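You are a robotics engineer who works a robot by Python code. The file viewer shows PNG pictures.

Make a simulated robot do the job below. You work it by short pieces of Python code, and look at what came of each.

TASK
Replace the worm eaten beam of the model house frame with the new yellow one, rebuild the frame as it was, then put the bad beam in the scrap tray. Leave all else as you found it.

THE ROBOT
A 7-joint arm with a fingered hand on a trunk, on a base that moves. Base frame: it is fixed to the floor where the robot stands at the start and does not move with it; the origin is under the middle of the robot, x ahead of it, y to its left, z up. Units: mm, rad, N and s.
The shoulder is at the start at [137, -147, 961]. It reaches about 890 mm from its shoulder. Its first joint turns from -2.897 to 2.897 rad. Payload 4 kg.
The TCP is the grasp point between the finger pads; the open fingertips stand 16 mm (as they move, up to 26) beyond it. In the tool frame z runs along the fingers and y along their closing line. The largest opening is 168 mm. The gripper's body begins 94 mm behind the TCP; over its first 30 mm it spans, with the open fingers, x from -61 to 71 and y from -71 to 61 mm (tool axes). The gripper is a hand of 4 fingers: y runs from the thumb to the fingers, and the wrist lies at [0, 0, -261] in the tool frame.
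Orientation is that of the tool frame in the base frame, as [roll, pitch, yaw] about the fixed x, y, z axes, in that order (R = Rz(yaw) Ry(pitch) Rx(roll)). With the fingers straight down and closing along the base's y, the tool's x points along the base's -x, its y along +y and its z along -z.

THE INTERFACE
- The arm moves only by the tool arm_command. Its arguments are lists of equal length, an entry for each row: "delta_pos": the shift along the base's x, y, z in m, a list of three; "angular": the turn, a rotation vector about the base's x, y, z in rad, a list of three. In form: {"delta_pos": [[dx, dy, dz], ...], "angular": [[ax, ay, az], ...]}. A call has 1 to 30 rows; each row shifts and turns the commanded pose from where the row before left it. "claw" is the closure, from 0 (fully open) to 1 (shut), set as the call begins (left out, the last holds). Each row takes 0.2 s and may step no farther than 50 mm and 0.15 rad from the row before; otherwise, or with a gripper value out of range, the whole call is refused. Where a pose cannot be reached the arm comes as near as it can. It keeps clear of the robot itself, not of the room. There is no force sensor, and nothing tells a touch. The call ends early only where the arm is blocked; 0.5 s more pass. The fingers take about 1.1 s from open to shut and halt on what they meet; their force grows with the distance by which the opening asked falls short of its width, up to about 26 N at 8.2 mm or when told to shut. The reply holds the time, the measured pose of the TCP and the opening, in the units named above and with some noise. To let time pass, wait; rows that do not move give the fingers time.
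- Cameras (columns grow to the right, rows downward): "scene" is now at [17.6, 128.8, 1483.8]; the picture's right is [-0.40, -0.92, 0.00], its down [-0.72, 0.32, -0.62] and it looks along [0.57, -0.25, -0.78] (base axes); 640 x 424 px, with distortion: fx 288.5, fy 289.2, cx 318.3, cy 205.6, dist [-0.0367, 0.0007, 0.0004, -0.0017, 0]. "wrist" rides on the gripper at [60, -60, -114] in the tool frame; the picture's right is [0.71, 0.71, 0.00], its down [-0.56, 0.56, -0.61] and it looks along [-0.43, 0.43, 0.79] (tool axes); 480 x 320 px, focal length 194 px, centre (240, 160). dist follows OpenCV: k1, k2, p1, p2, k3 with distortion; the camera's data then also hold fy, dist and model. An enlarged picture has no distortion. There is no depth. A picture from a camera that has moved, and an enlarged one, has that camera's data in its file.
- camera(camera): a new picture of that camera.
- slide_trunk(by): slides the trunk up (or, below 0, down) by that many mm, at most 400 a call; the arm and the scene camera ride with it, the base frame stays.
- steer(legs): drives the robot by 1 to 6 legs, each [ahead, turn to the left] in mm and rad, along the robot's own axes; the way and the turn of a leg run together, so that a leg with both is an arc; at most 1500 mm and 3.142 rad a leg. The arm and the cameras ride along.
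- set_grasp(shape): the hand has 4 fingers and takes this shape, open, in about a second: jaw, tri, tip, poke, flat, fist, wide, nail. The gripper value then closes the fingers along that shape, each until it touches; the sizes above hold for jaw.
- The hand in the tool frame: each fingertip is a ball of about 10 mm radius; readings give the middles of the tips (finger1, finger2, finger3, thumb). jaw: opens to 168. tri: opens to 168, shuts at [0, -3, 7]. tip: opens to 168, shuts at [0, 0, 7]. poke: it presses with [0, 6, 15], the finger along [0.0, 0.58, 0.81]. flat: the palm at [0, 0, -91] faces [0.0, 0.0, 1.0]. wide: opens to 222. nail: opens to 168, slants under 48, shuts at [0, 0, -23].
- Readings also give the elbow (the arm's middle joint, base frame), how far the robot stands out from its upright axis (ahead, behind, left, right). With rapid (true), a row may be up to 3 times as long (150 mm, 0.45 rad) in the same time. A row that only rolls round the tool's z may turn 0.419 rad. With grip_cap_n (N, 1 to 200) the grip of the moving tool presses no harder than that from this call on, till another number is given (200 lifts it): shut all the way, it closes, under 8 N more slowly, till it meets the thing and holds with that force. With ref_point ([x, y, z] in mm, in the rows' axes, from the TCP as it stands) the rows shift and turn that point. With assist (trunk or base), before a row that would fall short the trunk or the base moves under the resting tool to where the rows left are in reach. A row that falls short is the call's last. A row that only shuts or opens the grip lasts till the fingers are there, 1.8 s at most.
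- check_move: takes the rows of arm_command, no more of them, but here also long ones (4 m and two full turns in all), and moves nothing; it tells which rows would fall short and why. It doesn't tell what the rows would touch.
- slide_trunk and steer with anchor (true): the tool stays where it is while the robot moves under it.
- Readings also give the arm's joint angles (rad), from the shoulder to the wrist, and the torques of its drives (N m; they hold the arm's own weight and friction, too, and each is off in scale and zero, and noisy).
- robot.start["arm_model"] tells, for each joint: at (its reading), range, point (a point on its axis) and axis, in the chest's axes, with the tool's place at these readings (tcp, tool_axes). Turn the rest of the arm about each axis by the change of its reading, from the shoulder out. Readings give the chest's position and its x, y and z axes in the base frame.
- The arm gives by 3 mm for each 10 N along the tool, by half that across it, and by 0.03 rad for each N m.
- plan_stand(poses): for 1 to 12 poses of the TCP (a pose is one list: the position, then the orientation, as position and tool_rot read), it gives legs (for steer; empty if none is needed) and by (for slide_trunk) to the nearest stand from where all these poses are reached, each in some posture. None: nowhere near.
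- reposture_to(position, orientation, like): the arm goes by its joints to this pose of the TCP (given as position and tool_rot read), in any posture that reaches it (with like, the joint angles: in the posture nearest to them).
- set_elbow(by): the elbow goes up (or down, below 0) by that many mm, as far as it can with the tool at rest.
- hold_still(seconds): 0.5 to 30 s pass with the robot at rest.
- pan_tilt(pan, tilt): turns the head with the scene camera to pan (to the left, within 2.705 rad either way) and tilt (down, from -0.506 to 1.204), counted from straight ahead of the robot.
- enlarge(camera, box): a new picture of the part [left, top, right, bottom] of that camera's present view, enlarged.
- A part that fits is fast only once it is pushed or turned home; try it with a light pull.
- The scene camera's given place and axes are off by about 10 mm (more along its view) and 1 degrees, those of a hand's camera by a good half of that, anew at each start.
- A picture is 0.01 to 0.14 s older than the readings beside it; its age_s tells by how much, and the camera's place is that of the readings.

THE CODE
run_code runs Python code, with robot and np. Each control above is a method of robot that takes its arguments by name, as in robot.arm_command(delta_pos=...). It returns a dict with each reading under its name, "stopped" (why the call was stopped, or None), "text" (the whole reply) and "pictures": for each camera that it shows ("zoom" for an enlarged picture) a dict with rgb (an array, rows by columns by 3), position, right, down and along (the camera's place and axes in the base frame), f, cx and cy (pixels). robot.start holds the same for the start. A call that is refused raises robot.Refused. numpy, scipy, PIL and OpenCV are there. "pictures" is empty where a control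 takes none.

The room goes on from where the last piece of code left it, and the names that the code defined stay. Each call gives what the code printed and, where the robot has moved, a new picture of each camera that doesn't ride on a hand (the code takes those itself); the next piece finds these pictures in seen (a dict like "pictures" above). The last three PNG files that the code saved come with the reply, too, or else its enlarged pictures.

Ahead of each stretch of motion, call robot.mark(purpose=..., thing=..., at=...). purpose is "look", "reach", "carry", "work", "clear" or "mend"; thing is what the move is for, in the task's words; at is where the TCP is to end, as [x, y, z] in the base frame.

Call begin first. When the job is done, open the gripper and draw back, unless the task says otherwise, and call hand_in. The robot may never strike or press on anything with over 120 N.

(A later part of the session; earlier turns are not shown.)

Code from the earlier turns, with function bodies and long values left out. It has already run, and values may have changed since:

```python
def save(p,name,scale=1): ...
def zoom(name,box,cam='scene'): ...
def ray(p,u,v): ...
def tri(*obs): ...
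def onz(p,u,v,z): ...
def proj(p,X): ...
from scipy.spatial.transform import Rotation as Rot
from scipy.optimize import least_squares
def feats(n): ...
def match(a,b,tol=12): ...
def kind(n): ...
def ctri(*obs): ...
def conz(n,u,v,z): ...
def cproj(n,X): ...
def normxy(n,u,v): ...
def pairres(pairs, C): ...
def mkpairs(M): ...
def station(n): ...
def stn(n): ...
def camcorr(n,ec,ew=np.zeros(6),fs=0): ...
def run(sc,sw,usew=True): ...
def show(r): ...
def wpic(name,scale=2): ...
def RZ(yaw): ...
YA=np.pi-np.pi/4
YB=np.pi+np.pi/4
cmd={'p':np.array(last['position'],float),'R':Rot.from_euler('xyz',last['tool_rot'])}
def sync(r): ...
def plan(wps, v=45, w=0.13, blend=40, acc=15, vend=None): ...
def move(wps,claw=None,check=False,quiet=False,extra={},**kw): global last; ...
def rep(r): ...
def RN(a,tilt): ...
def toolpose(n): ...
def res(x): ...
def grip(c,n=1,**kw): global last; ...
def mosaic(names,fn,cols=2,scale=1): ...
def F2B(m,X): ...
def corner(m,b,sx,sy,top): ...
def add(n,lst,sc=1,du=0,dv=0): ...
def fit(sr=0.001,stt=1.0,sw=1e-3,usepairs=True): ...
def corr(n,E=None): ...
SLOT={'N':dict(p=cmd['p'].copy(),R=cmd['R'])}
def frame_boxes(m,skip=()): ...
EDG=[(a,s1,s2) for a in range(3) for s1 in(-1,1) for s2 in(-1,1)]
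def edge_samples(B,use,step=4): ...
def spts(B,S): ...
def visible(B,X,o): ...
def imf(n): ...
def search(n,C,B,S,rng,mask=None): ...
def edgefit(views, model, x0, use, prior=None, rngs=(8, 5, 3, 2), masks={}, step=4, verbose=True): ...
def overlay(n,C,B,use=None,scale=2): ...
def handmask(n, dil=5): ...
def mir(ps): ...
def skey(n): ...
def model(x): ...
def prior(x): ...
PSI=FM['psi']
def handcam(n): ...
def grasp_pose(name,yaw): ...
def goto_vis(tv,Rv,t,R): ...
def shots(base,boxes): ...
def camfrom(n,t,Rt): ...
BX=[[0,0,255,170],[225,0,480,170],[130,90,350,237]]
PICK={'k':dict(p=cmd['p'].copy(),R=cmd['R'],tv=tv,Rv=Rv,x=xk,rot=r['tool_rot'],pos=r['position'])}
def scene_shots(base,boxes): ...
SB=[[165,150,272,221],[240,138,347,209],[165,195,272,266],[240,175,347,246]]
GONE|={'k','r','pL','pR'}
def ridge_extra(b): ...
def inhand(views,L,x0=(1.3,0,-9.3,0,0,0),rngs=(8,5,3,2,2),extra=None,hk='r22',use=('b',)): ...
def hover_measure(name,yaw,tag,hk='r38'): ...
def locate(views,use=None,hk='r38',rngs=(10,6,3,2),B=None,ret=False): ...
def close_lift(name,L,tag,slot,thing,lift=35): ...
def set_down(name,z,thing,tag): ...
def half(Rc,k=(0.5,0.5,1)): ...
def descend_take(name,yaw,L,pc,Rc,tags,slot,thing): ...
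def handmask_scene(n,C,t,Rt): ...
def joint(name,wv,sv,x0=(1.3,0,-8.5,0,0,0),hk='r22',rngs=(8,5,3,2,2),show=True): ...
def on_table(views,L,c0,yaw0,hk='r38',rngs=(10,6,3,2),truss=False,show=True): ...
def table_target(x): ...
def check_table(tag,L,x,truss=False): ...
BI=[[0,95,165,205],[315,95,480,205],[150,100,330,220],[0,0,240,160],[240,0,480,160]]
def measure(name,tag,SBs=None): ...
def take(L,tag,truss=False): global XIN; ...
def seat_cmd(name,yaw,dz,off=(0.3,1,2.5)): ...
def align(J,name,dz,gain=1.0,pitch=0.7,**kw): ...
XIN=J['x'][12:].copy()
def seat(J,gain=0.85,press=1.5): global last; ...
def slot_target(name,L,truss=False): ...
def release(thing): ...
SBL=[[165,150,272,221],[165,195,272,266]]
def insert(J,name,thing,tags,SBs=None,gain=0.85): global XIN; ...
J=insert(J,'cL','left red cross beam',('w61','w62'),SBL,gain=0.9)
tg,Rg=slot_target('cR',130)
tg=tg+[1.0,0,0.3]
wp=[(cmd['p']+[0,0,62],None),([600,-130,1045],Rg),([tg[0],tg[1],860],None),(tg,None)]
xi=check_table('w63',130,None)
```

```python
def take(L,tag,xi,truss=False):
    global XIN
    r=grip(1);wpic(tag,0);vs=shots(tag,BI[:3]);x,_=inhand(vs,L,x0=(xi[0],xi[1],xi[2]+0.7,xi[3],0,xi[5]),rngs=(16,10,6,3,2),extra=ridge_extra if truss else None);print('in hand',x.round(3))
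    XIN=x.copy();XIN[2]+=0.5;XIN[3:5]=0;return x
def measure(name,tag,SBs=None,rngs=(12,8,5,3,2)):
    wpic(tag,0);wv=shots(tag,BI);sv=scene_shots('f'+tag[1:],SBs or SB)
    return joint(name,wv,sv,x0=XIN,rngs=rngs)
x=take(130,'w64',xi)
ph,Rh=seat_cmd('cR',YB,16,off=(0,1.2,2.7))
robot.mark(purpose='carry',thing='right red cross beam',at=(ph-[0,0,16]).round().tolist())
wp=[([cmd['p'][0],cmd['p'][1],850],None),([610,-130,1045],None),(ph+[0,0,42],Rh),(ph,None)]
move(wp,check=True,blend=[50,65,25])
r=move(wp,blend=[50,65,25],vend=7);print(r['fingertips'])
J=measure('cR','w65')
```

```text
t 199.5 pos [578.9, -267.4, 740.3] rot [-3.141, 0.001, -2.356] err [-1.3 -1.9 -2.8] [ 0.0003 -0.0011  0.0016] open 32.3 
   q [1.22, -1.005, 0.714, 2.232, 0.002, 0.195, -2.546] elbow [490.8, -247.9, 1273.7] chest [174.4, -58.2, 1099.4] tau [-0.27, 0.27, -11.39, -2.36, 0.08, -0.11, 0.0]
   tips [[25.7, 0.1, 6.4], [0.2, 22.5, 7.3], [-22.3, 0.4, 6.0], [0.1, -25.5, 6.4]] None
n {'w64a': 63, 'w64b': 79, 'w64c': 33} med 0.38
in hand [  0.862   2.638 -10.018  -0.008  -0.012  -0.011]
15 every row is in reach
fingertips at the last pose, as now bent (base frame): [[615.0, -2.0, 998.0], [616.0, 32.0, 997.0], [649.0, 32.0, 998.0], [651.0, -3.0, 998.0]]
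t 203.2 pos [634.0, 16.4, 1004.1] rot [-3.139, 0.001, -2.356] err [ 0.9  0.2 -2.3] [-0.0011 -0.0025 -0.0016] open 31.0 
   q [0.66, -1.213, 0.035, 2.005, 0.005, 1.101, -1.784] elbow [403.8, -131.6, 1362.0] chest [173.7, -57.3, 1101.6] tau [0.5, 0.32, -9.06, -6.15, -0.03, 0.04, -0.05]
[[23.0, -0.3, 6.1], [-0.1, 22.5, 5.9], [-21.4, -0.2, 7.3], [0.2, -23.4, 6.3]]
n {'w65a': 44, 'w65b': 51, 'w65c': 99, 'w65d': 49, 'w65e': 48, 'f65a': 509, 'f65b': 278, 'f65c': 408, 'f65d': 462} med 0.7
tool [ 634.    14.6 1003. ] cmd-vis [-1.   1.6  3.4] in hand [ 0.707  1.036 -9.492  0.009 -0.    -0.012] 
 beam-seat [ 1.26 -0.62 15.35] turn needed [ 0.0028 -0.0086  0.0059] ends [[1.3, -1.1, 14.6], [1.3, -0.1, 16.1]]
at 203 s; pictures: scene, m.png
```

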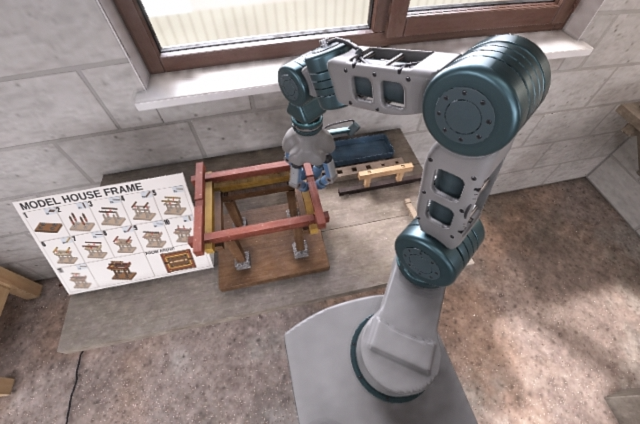

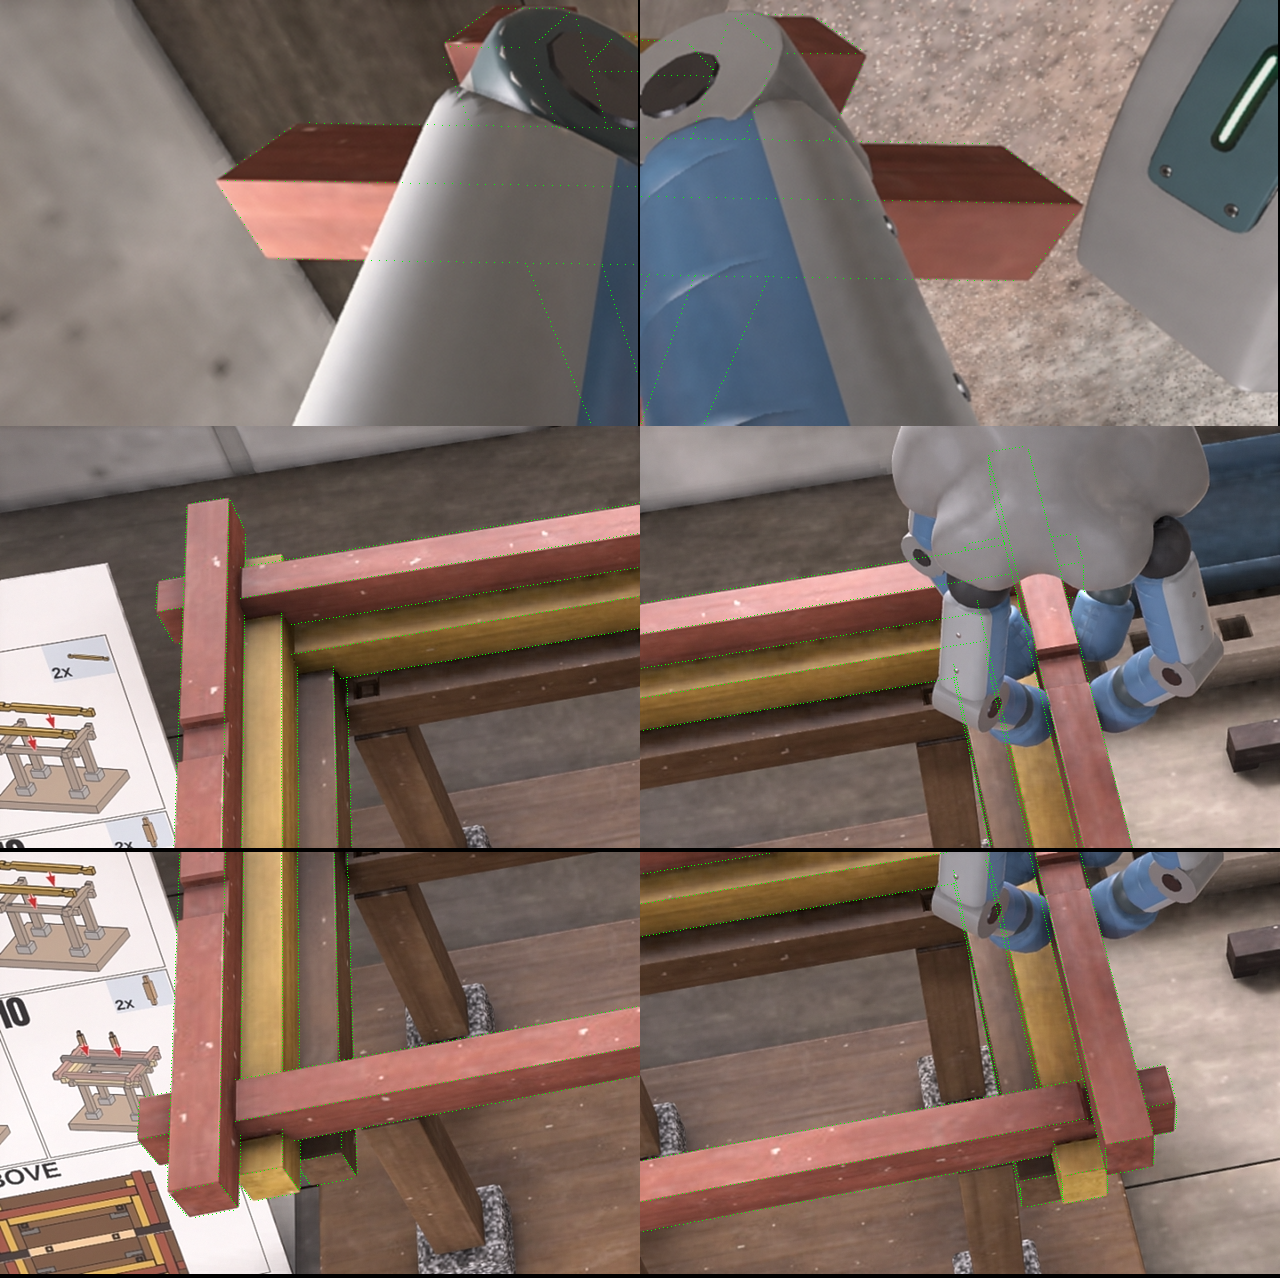

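```python
J=insert(J,'cR','right red cross beam',('w66','w67'),gain=0.7)
```

```text
step [-0.92  0.44 -7.54] [-0.0001 -0.006   0.0059]
t 204.3 pos [632.3, 15.1, 997.4] rot [-3.139, 0.0, -2.35] err [ 0.2 -1.5 -1.5] [-0.0018  0.0042 -0.0015] open 31.0 
   q [0.663, -1.22, 0.04, 2.026, 0.005, 1.073, -1.789] elbow [403.0, -131.1, 1362.4] chest [173.8, -57.3, 1101.6] tau [-0.52, 0.45, -8.24, -6.47, -0.07, 0.01, -0.03]
n {'w66a': 43, 'w66b': 47, 'w66c': 81, 'w66d': 43, 'w66e': 42, 'f66a': 508, 'f66b': 269, 'f66c': 408, 'f66d': 450} med 0.7
tool [631.9  13.8 995.9] cmd-vis [0.2 2.8 3. ] in hand [ 0.73   1.959 -9.276  0.002 -0.01  -0.016] 
 beam-seat [-1.75 -1.32  8.44] turn needed [-0.0077 -0.0004  0.0003] ends [[-1.8, -1.3, 8.4], [-1.8, -1.3, 8.5]]
lat [1.49 1.12 0.  ] h 8.4
t 205.8 pos [633.0, 17.9, 987.9] rot [-3.136, 0.003, -2.349] err [-0.6  0.1 -1. ] [-0.0017 -0.0001 -0.0007] open 31.2 
   q [0.661, -1.218, 0.059, 2.039, 0.007, 1.04, -1.791] elbow [412.4, -126.8, 1361.2] chest [173.4, -57.3, 1101.6] tau [0.24, 0.92, -7.89, -6.12, 0.05, -0.21, -0.08]
[[23.0, -0.3, 6.1], [0.2, 20.3, 4.7], [-19.8, 0.3, 4.4], [-0.3, -22.6, 4.7]] None
n {'w67a': 46, 'w67b': 48, 'w67c': 75, 'w67d': 43, 'w67e': 41, 'f67a': 510, 'f67b': 251, 'f67c': 407, 'f67d': 432} med 0.69
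tool [633.5  15.3 986.9] cmd-vis [0.2 2.4 2.1] in hand [ 0.744  2.041 -9.195 -0.    -0.011 -0.016] 
 beam-seat [-0.24  0.21 -0.53] turn needed [-0.0095  0.007   0.0009] ends [[-0.2, 0.1, 0.1], [-0.2, 0.3, -1.2]]
at 206 s; pictures: scene, m.png
```

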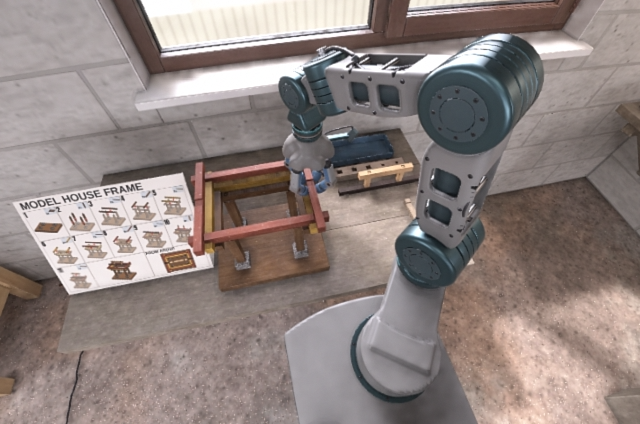

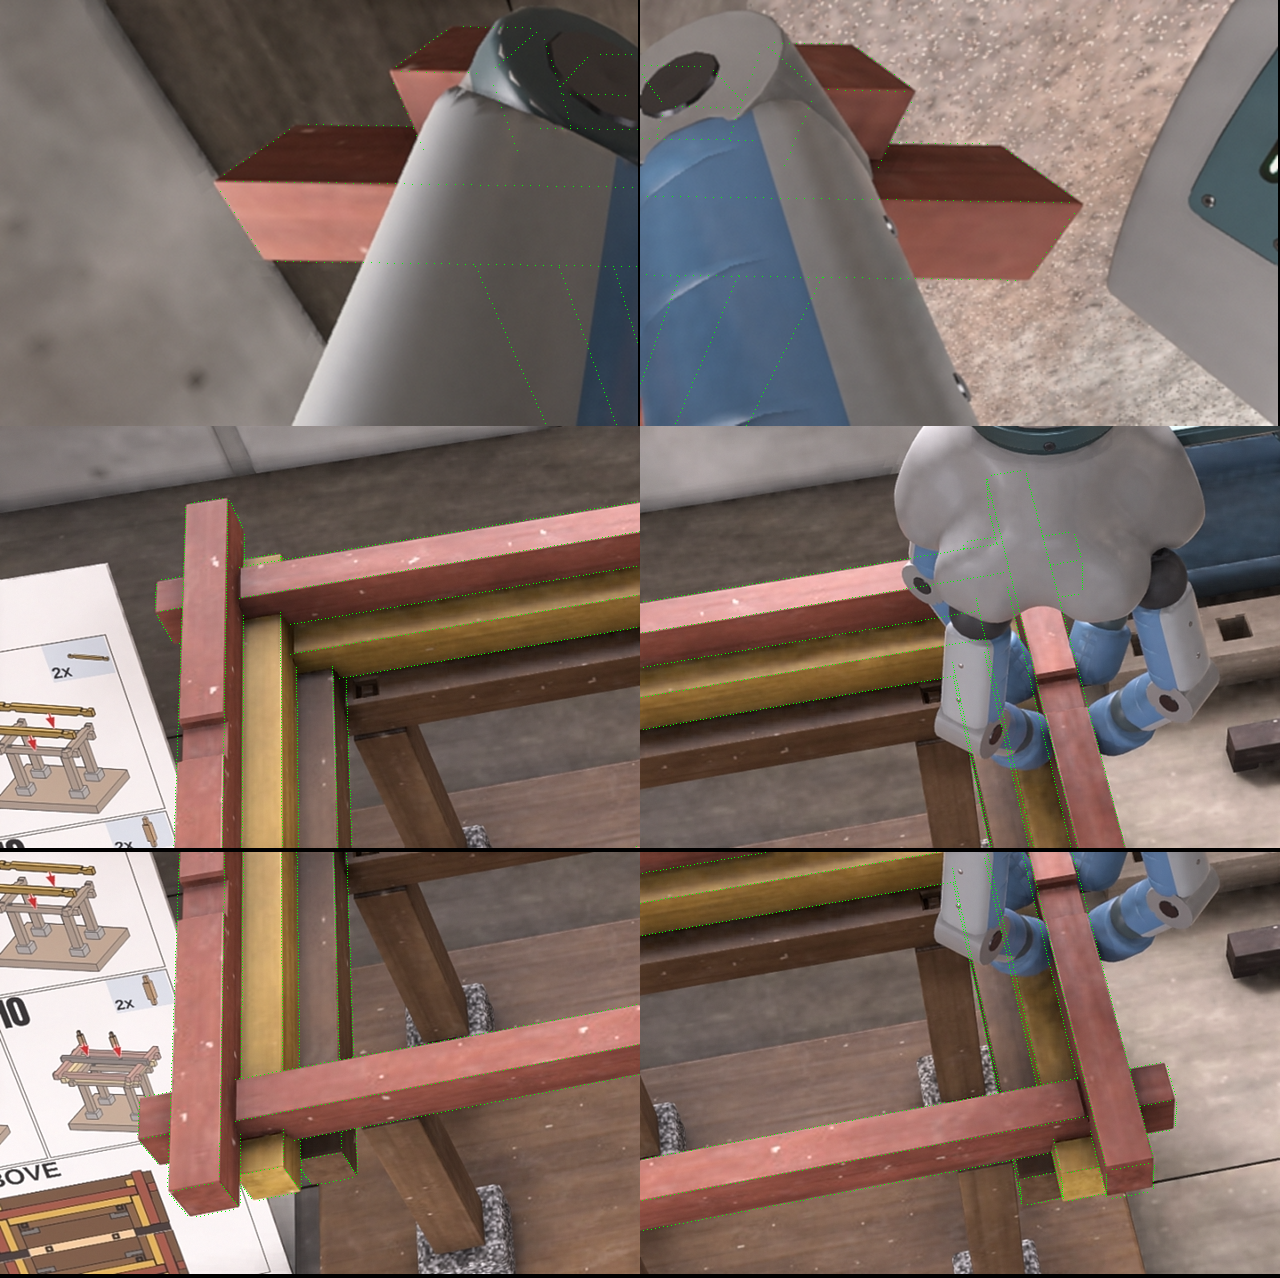

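```python
release('right red cross beam');GONE.discard('cR')
xi,_=inhand(['w17'],160,x0=(1.3,-1,-9.3,0,0,0),hk='r38',extra=ridge_extra,rngs=(4,3,2,2));print(xi.round(3))
tg=SLOT['k']['p'].copy();Rg=RZ(YA+xi[5])
robot.mark(purpose='reach',thing='black beam with posts and ridge',at=tg.round().tolist())
wp=[(cmd['p']+[0,0,60],None),([700,-130,1045],RZ(YA+0.8)),([tg[0],tg[1],920],Rg),([tg[0],tg[1],852],None)]
move(wp,check=True,blend=[22,60,40])
r=move(wp,blend=[22,60,40],vend=10)
wpic('w68');vs=shots('w68',BX)
xT=on_table(vs,160,[774,-266],xi[5],truss=True)
mosaic(scene_shots('f68',SB),'m0.png')
```

```text
t 207.2 pos [633.1, 17.9, 987.8] rot [-3.136, 0.003, -2.349] err [-0.5  0.1 -1.1] [-0.0017 -0.0001 -0.0007] open 62.4 
   q [0.661, -1.218, 0.058, 2.039, 0.007, 1.04, -1.791] elbow [409.6, -131.3, 1362.2] chest [173.7, -57.3, 1101.6] tau [-0.07, 0.21, -8.53, -5.83, -0.06, 0.0, -0.06]
   tips [[41.1, -0.1, 7.3], [-0.1, 41.7, 5.6], [-40.5, 0.2, 5.4], [0.0, -40.9, 6.9]] None
n {'w17': 296} med 0.22
[  1.36   -0.968 -10.339  -0.001   0.001  -0.005]
18 every row is in reach
fingertips at the last pose, as now bent (base frame): [[743.0, -236.0, 843.0], [801.0, -236.0, 844.0], [800.0, -294.0, 844.0], [742.0, -294.0, 843.0]]
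t 211.2 pos [770.1, -266.8, 848.3] rot [3.14, -0.003, 2.353] err [-1.9 -1.8 -3.7] [0.0033 0.001  0.0018] open 62.0 
   q [0.841, -0.609, 0.703, 1.607, -0.003, 0.834, -0.988] elbow [539.3, -219.9, 1277.6] chest [174.4, -57.7, 1099.6] tau [-0.54, 0.56, -14.29, -5.33, 0.0, 0.04, -0.06]
n {'w68a': 175, 'w68b': 185, 'w68c': 178} med 0.26
on table [ 774.611 -266.001  732.007   -0.002] tool [ 771.2 -267.5  850.3] cmd-given [0.8 2.5 1.7]
at 211 s; pictures: scene, w68.png, m.png, m0.png
```

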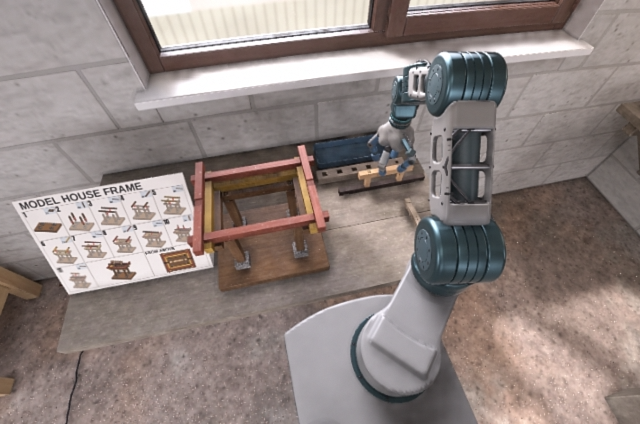

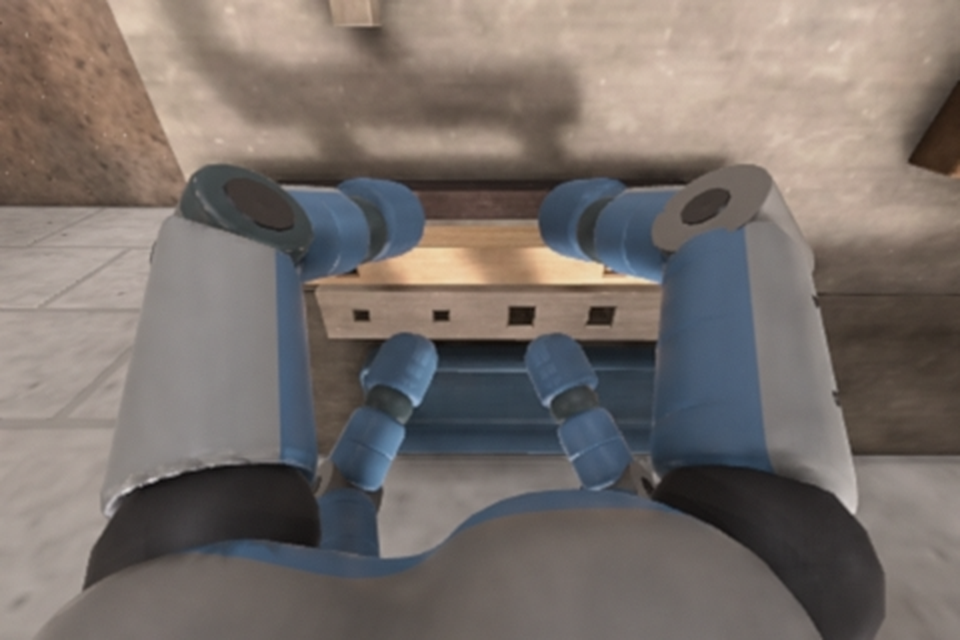

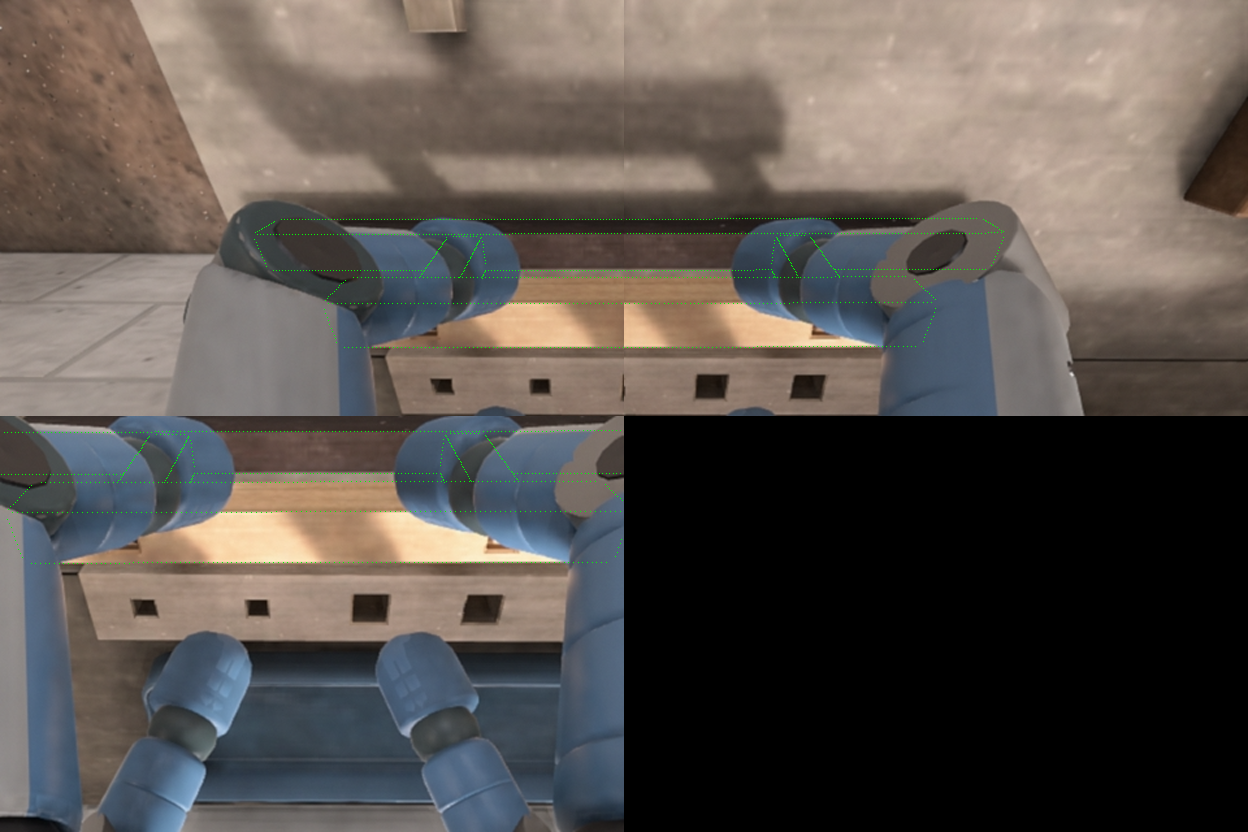

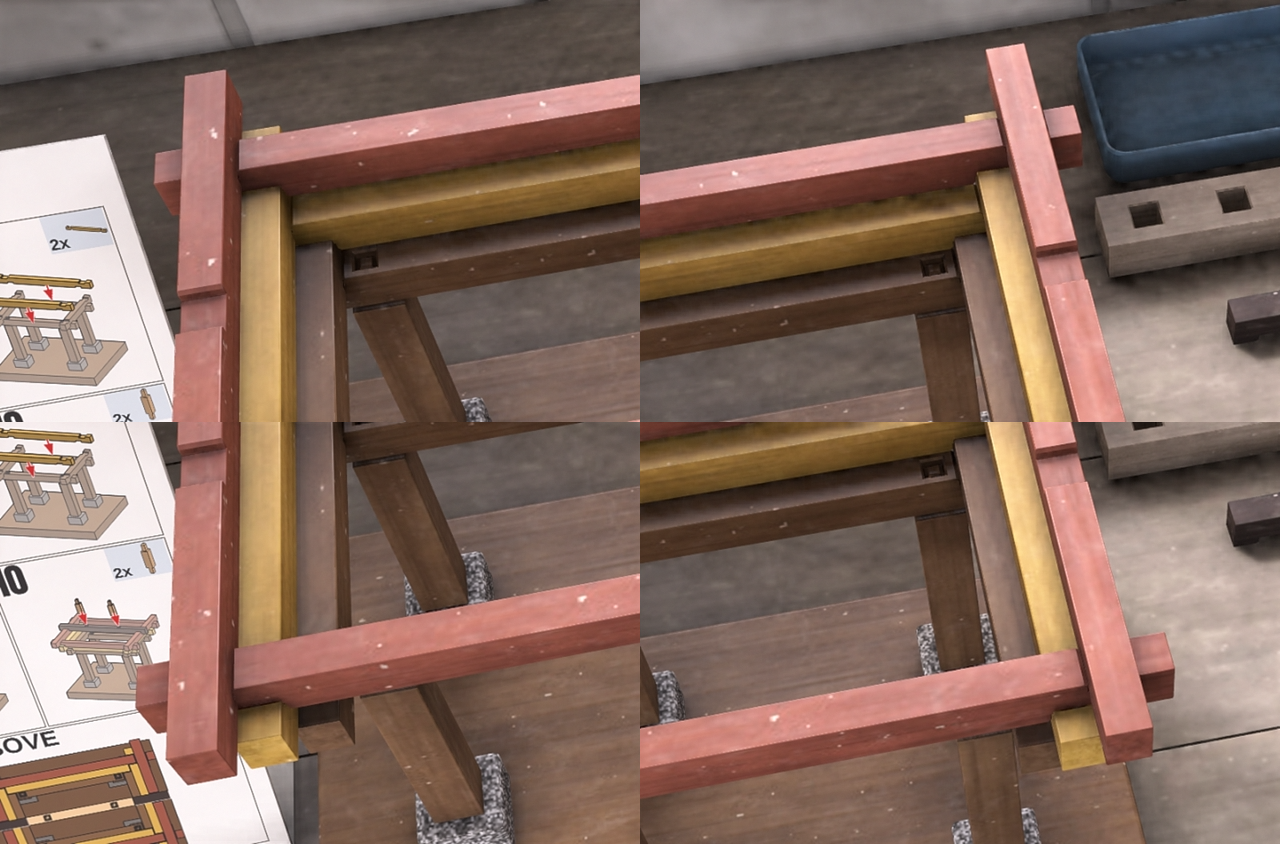

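```python
tg=SLOT['k']['p']+[1.2,0,0]
r=move([([tg[0],tg[1],835],None),(tg,None)],v=30,acc=12,vend=7,blend=8)
xi=check_table('w69',160,None,truss=True)
```

```text
t 213.0 pos [773.1, -264.9, 741.1] rot [3.14, -0.003, 2.353] err [-0.1  0.1 -1.4] [0.0033 0.001  0.0018] open 62.0 
   q [0.806, -0.569, 0.979, 1.552, -0.003, 0.613, -0.995] elbow [582.3, -228.2, 1213.5] chest [174.5, -57.7, 1099.5] tau [0.38, -0.12, -15.7, -3.91, 0.02, 0.03, -0.03]
n {'w69a': 178, 'w69b': 173, 'w69c': 151} med 0.54
rel. hand [  1.477  -0.62  -11.048  -0.01   -0.005  -0.002]
at 213 s; pictures: scene, m.png
```

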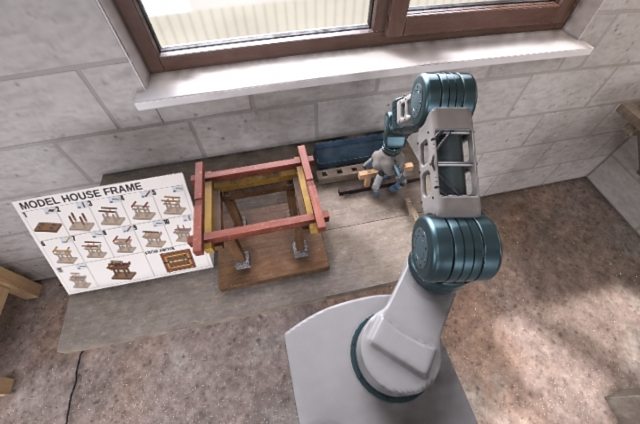

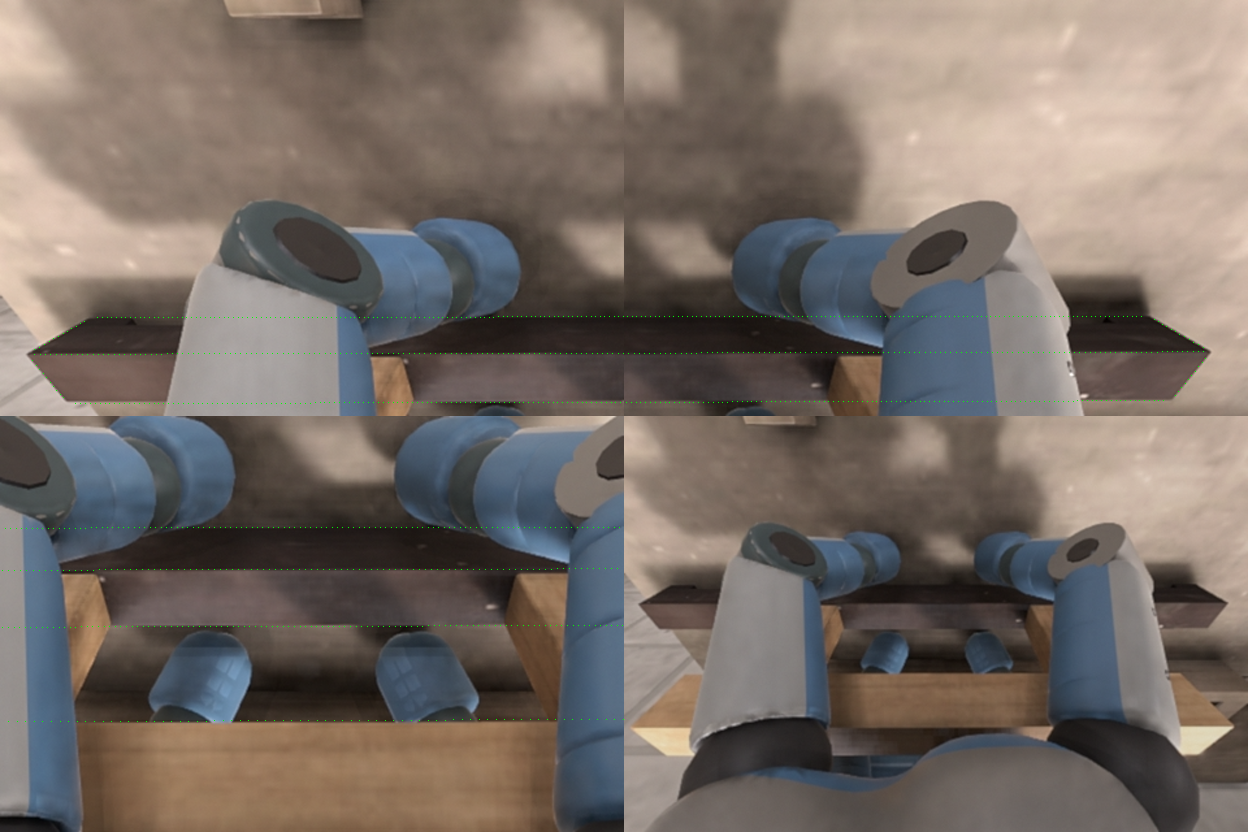

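```python
def take(L,tag,xi,truss=False,cap=13):
    global XIN
    r=grip(1,grip_cap_n=cap);wpic(tag,0);vs=shots(tag,BI[:3]);x,_=inhand(vs,L,x0=(xi[0],xi[1],xi[2]+0.7,xi[3],0,xi[5]),rngs=(16,10,6,3,2),extra=ridge_extra if truss else None);print('in hand',x.round(3))
    XIN=x.copy();XIN[2]+=0.5;XIN[3:5]=0;return x
x=take(160,'w70',xi,truss=True,cap=15)
ph,Rh=seat_cmd('k',YA,17,off=(1,0.8,2.3))
robot.mark(purpose='carry',thing='black beam with posts and ridge',at=(ph-[0,0,17]).round().tolist())
wp=[([cmd['p'][0],cmd['p'][1],860],None),([750,-262,1058],None),(ph+[0,0,38],Rh),(ph,None)]
move(wp,check=True,blend=[40,70,25])
r=move(wp,blend=[40,70,25],v=40,acc=10,vend=6);print(r['fingertips'])
J=measure('k','w71')
```

```text
t 214.7 pos [772.9, -264.9, 740.8] rot [3.14, -0.004, 2.353] err [-0.3  0.1 -1.7] [0.004  0.0017 0.0018] open 26.9 
   q [0.808, -0.569, 0.979, 1.553, -0.003, 0.611, -0.995] elbow [582.3, -228.2, 1213.5] chest [174.6, -57.8, 1099.5] tau [-0.2, 0.41, -16.23, -4.94, -0.03, -0.03, -0.05]
   tips [[21.2, -0.2, 7.1], [0.1, 22.9, 7.2], [-23.7, 0.1, 5.9], [-0.4, -22.3, 6.6]] None
n {'w70a': 134, 'w70b': 122, 'w70c': 52} med 0.62
in hand [  1.842  -3.842 -10.376   0.006  -0.007   0.007]
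20 every row is in reach
fingertips at the last pose, as now bent (base frame): [[616.0, 169.0, 1011.0], [648.0, 169.0, 1011.0], [648.0, 137.0, 1011.0], [616.0, 138.0, 1011.0]]
t 220.1 pos [631.9, 154.4, 1016.2] rot [-3.138, -0.001, 2.342] err [-0.3  0.8 -3.2] [-0.0018  0.0033  0.0023] open 26.6 
   q [0.257, -1.038, 0.12, 1.85, -0.007, 1.175, 0.04] elbow [441.3, -47.1, 1355.7] chest [174.6, -57.5, 1099.7] tau [0.01, 0.33, -10.22, -6.64, -0.14, 0.08, -0.06]
[[20.7, -0.8, 6.0], [0.7, 22.2, 6.2], [-21.7, 0.5, 5.9], [0.3, -21.0, 6.0]]
n {'w71a': 96, 'w71b': 96, 'w71c': 93, 'w71d': 273, 'w71e': 279, 'f71a': 265, 'f71b': 384, 'f71c': 417, 'f71d': 470} med 0.7
tool [ 632.1  153.8 1016.1] cmd-vis [ 0.1 -0.2  3.3] in hand [  2.987  -1.76  -11.398   0.029  -0.003   0.004] 
 beam-seat [ 1.99  1.09 14.45] turn needed [-0.028  -0.0038  0.0009] ends [[1.9, 1.1, 11.1], [2.1, 1.0, 17.8]]
at 220 s; pictures: scene, m.png
```

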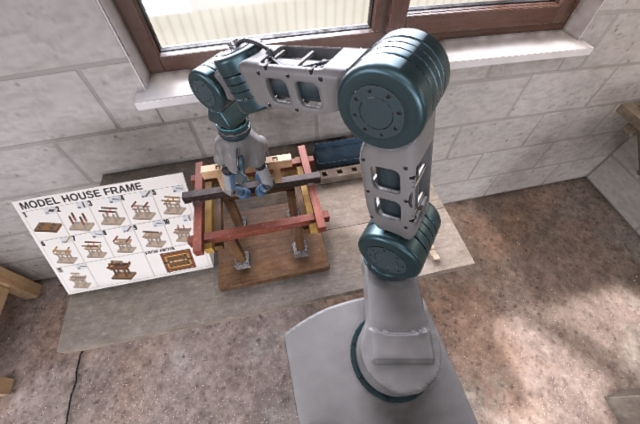

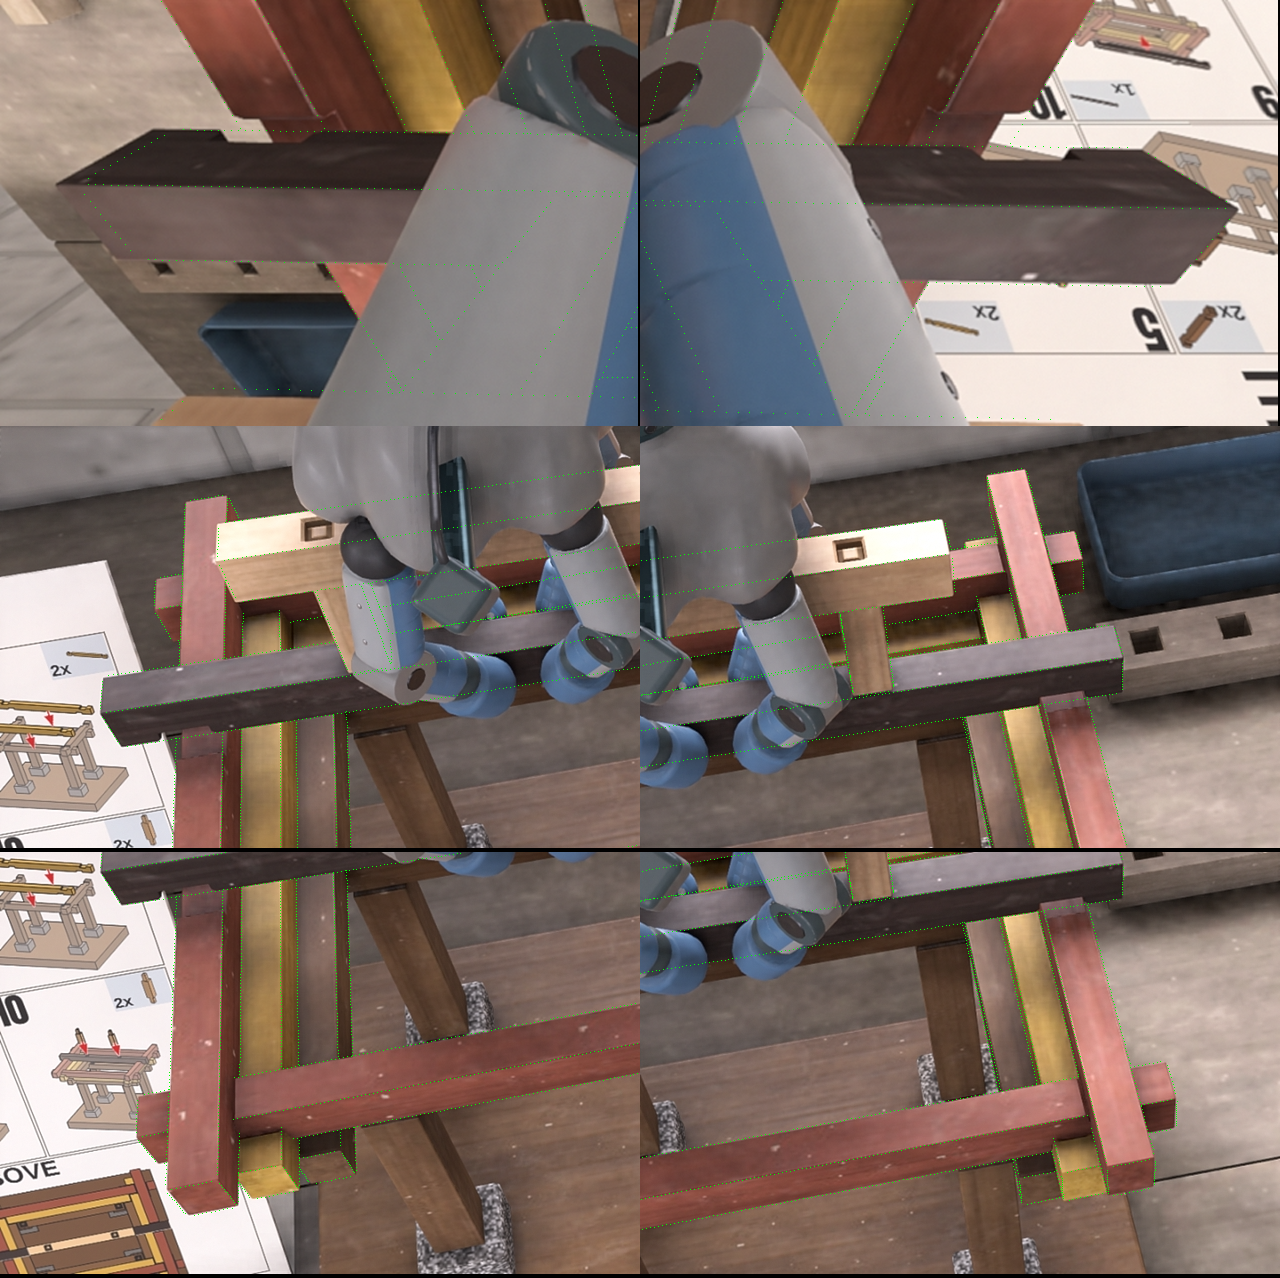

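```python
for x0 in[(1.8,-2,-9.5,0.015,0,0.0),(1.8,-2,-9.8,0.022,0,0.003)]:
    J=joint('k',['w71'+k for k in 'abcde'],['f71'+k for k in 'abcd'],x0=x0,rngs=(10,6,4,3,2))
```

```text
n {'w71a': 96, 'w71b': 96, 'w71c': 93, 'w71d': 273, 'w71e': 279, 'f71a': 265, 'f71b': 383, 'f71c': 417, 'f71d': 470} med 0.7
tool [ 632.1  153.8 1016.1] cmd-vis [ 0.1 -0.2  3.3] in hand [  2.98   -1.759 -11.384   0.029  -0.003   0.004] 
 beam-seat [ 1.98  1.09 14.47] turn needed [-0.0279 -0.0037  0.0009] ends [[1.9, 1.1, 11.1], [2.1, 1.0, 17.8]]
n {'w71a': 96, 'w71b': 96, 'w71c': 93, 'w71d': 273, 'w71e': 279, 'f71a': 266, 'f71b': 382, 'f71c': 417, 'f71d': 470} med 0.7
tool [ 632.1  153.8 1016.1] cmd-vis [ 0.1 -0.2  3.3] in hand [  2.989  -1.762 -11.4     0.029  -0.003   0.004] 
 beam-seat [ 1.99  1.09 14.45] turn needed [-0.028  -0.0038  0.0008] ends [[1.9, 1.1, 11.1], [2.1, 1.0, 17.8]]
at 220 s; pictures: m.png
```

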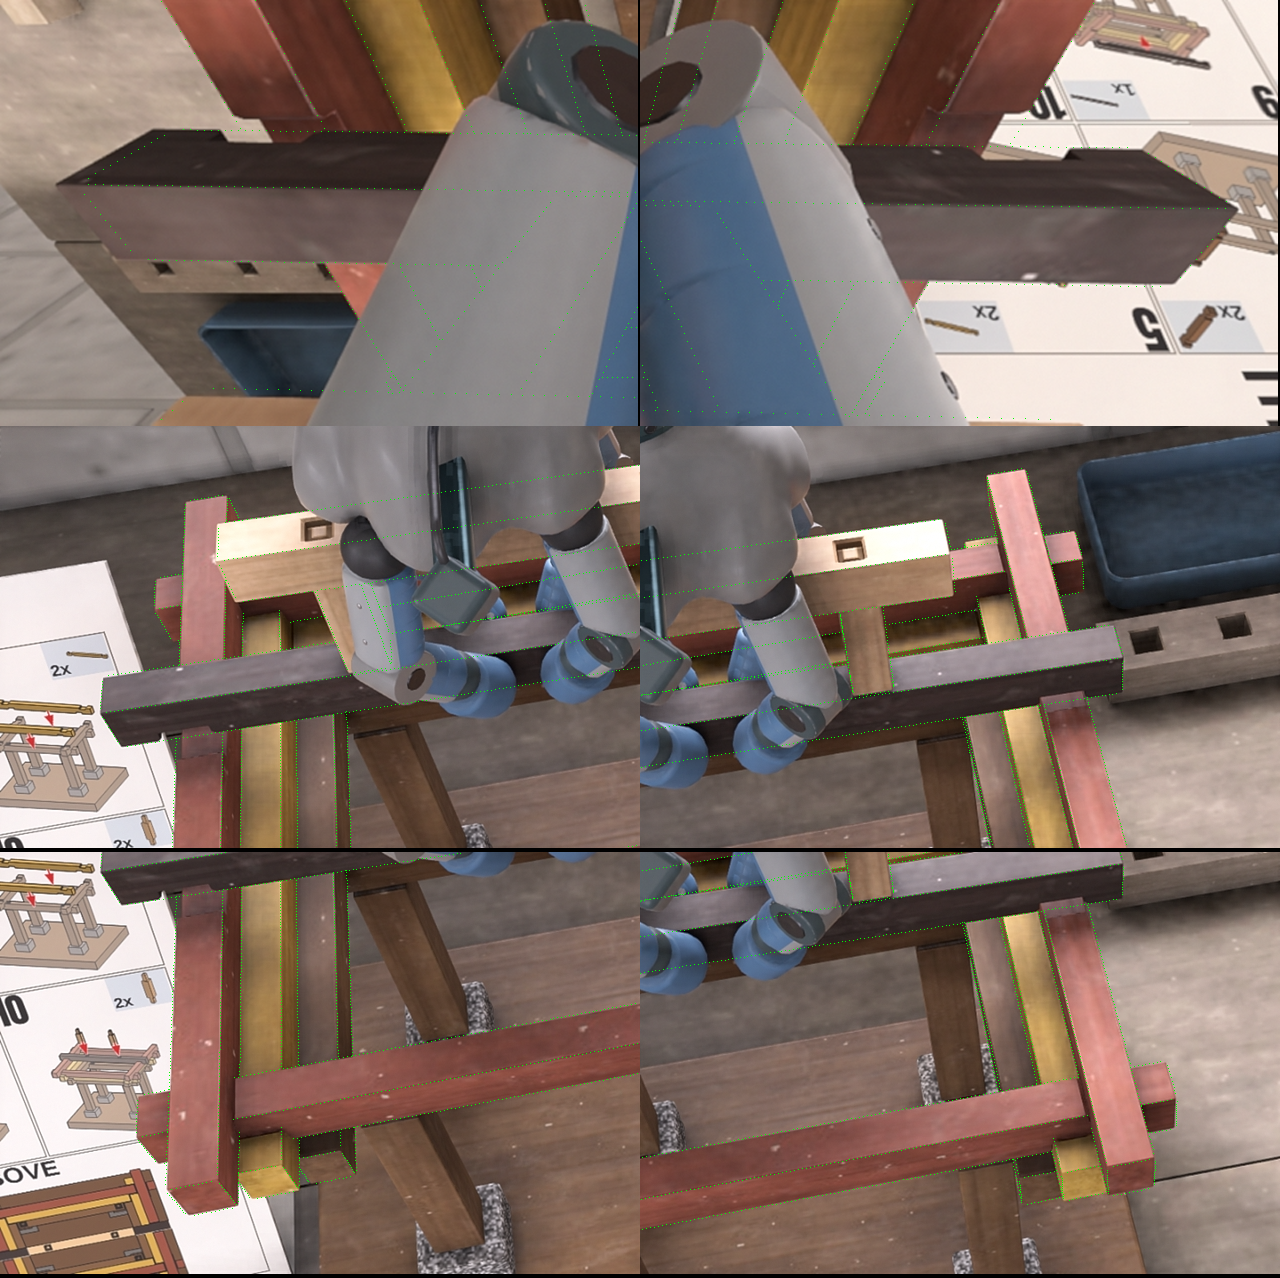

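```python
def edge_samples(B,use,step=4):
    S=[]
    for n in use:
        hs=B[n][2]
        for a,s1,s2 in EDG:
            st=0.5 if (n=='b' and hs[a]<12) else step
            k=max(3,int(2*hs[a]/st))
            for t in (np.arange(k)+0.5)/k*2-1:
                if abs(t)*hs[a]>hs[a]-2: continue
                l=np.zeros(3);l[a]=t;l[(a+1)%3]=s1;l[(a+2)%3]=s2;S.append((n,a,l))
    return S
pk=[('w71a',56,184,(-1,-1,1)),('w71a',154,130,(-1,-1,-1)),('w71a',110,260,(1,-1,1)),('w71b',598,209,(-1,1,1)),('w71b',503,151,(-1,1,-1)),('w71b',532,283,(1,1,1))]
def res(x):
    R=Rot.from_rotvec(x[3:]).as_matrix()
    return np.r_[np.concatenate([proj(handcam(n),x[:3]+R@(np.array(s)*[9,160,11]))[0]-np.array([u,v])/1.33 for n,u,v,s in pk]),x[4]/0.01]
s=least_squares(res,[1.8,-2,-10,0,0,0]);print(s.x.round(3),s.fun.round(1))
J=joint('k',['w71'+k for k in 'abcde'],['f71'+k for k in 'abcd'],x0=s.x,rngs=(8,5,3,2))
```

```text
[ 1.995  0.072 -9.59   0.01  -0.01  -0.008] [-3.  -0.2 -0.3 -1.8  4.   1.6  1.5 -0.3 -3.4 -1.6  1.1  2.2 -1. ]
n {'w71a': 142, 'w71b': 149, 'w71c': 93, 'w71d': 315, 'w71e': 319, 'f71a': 319, 'f71b': 438, 'f71c': 459, 'f71d': 506} med 0.7
tool [ 632.1  153.6 1015.9] cmd-vis [ 0.1 -0.   3.4] in hand [ 2.043 -1.422 -9.923  0.018 -0.005 -0.003] 
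 beam-seat [ 1.08  1.3  15.81] turn needed [-0.017  -0.0014  0.0087] ends [[0.0, 1.3, 13.8], [2.1, 1.3, 17.8]]
at 220 s; pictures: m.png
```

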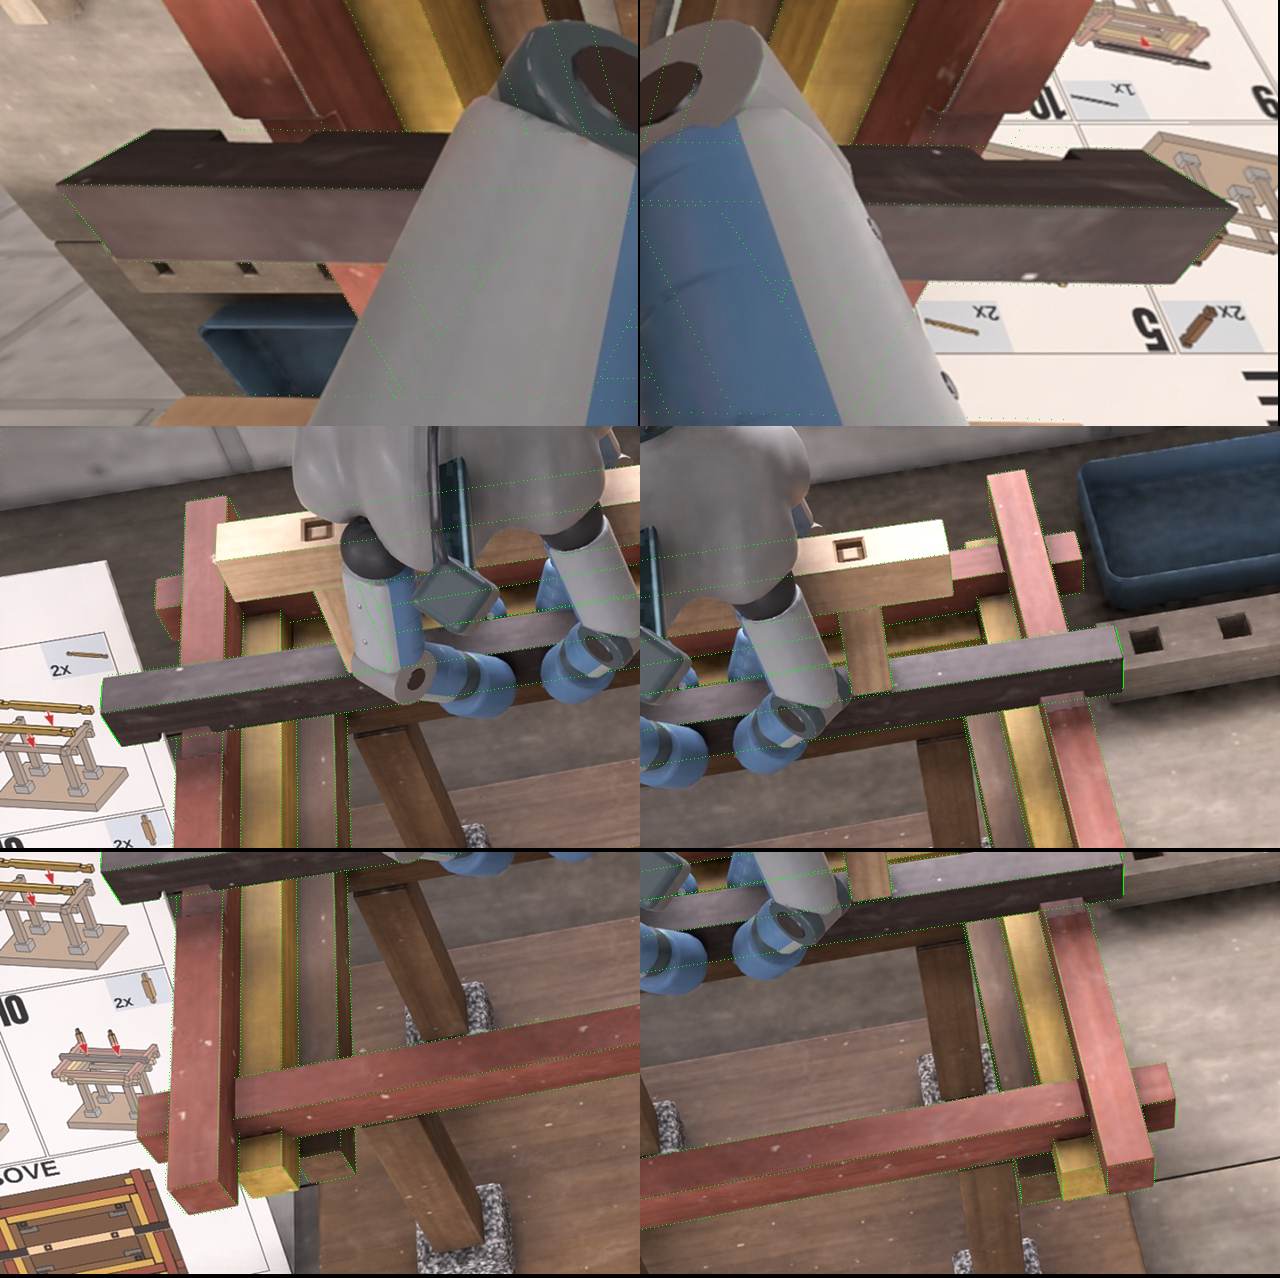

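```python
rv=shots('w71r',[[0,170,165,280],[315,170,480,280],[160,170,325,280]])
x,(B,C)=inhand(['w71a','w71b','w71c']+rv,160,x0=J['x'][12:],rngs=(16,10,6,3,2),extra=ridge_extra,use=('b','r'));print(x.round(3))
mosaic([overlay(n,C[n],B,scale=1.33) for n in ['w71a','w71b']+rv[:2]],'m.png')
x2,_=inhand(['w13','w13a','w13b'],160,x0=(1.4,-0.5,-10,-0.004,0,-0.002),rngs=(6,3,2),extra=ridge_extra,use=('b','r'));print('seated before',x2.round(3),(PICK['k']['Rv']*RZ(YA+PSI).inv()).as_rotvec().round(4))
```

```text
n {'w71a': 164, 'w71b': 169, 'w71c': 70, 'w71ra': 53, 'w71rb': 40, 'w71rc': 18} med 0.53
[ 1.998 -1.227 -9.766  0.017  0.002 -0.004]
n {'w13': 483, 'w13a': 185, 'w13b': 206} med 0.47
seated before [  1.297  -0.905 -10.068  -0.004   0.003  -0.001] [ 0.0043 -0.0046  0.0009]
at 220 s; pictures: m.png
```

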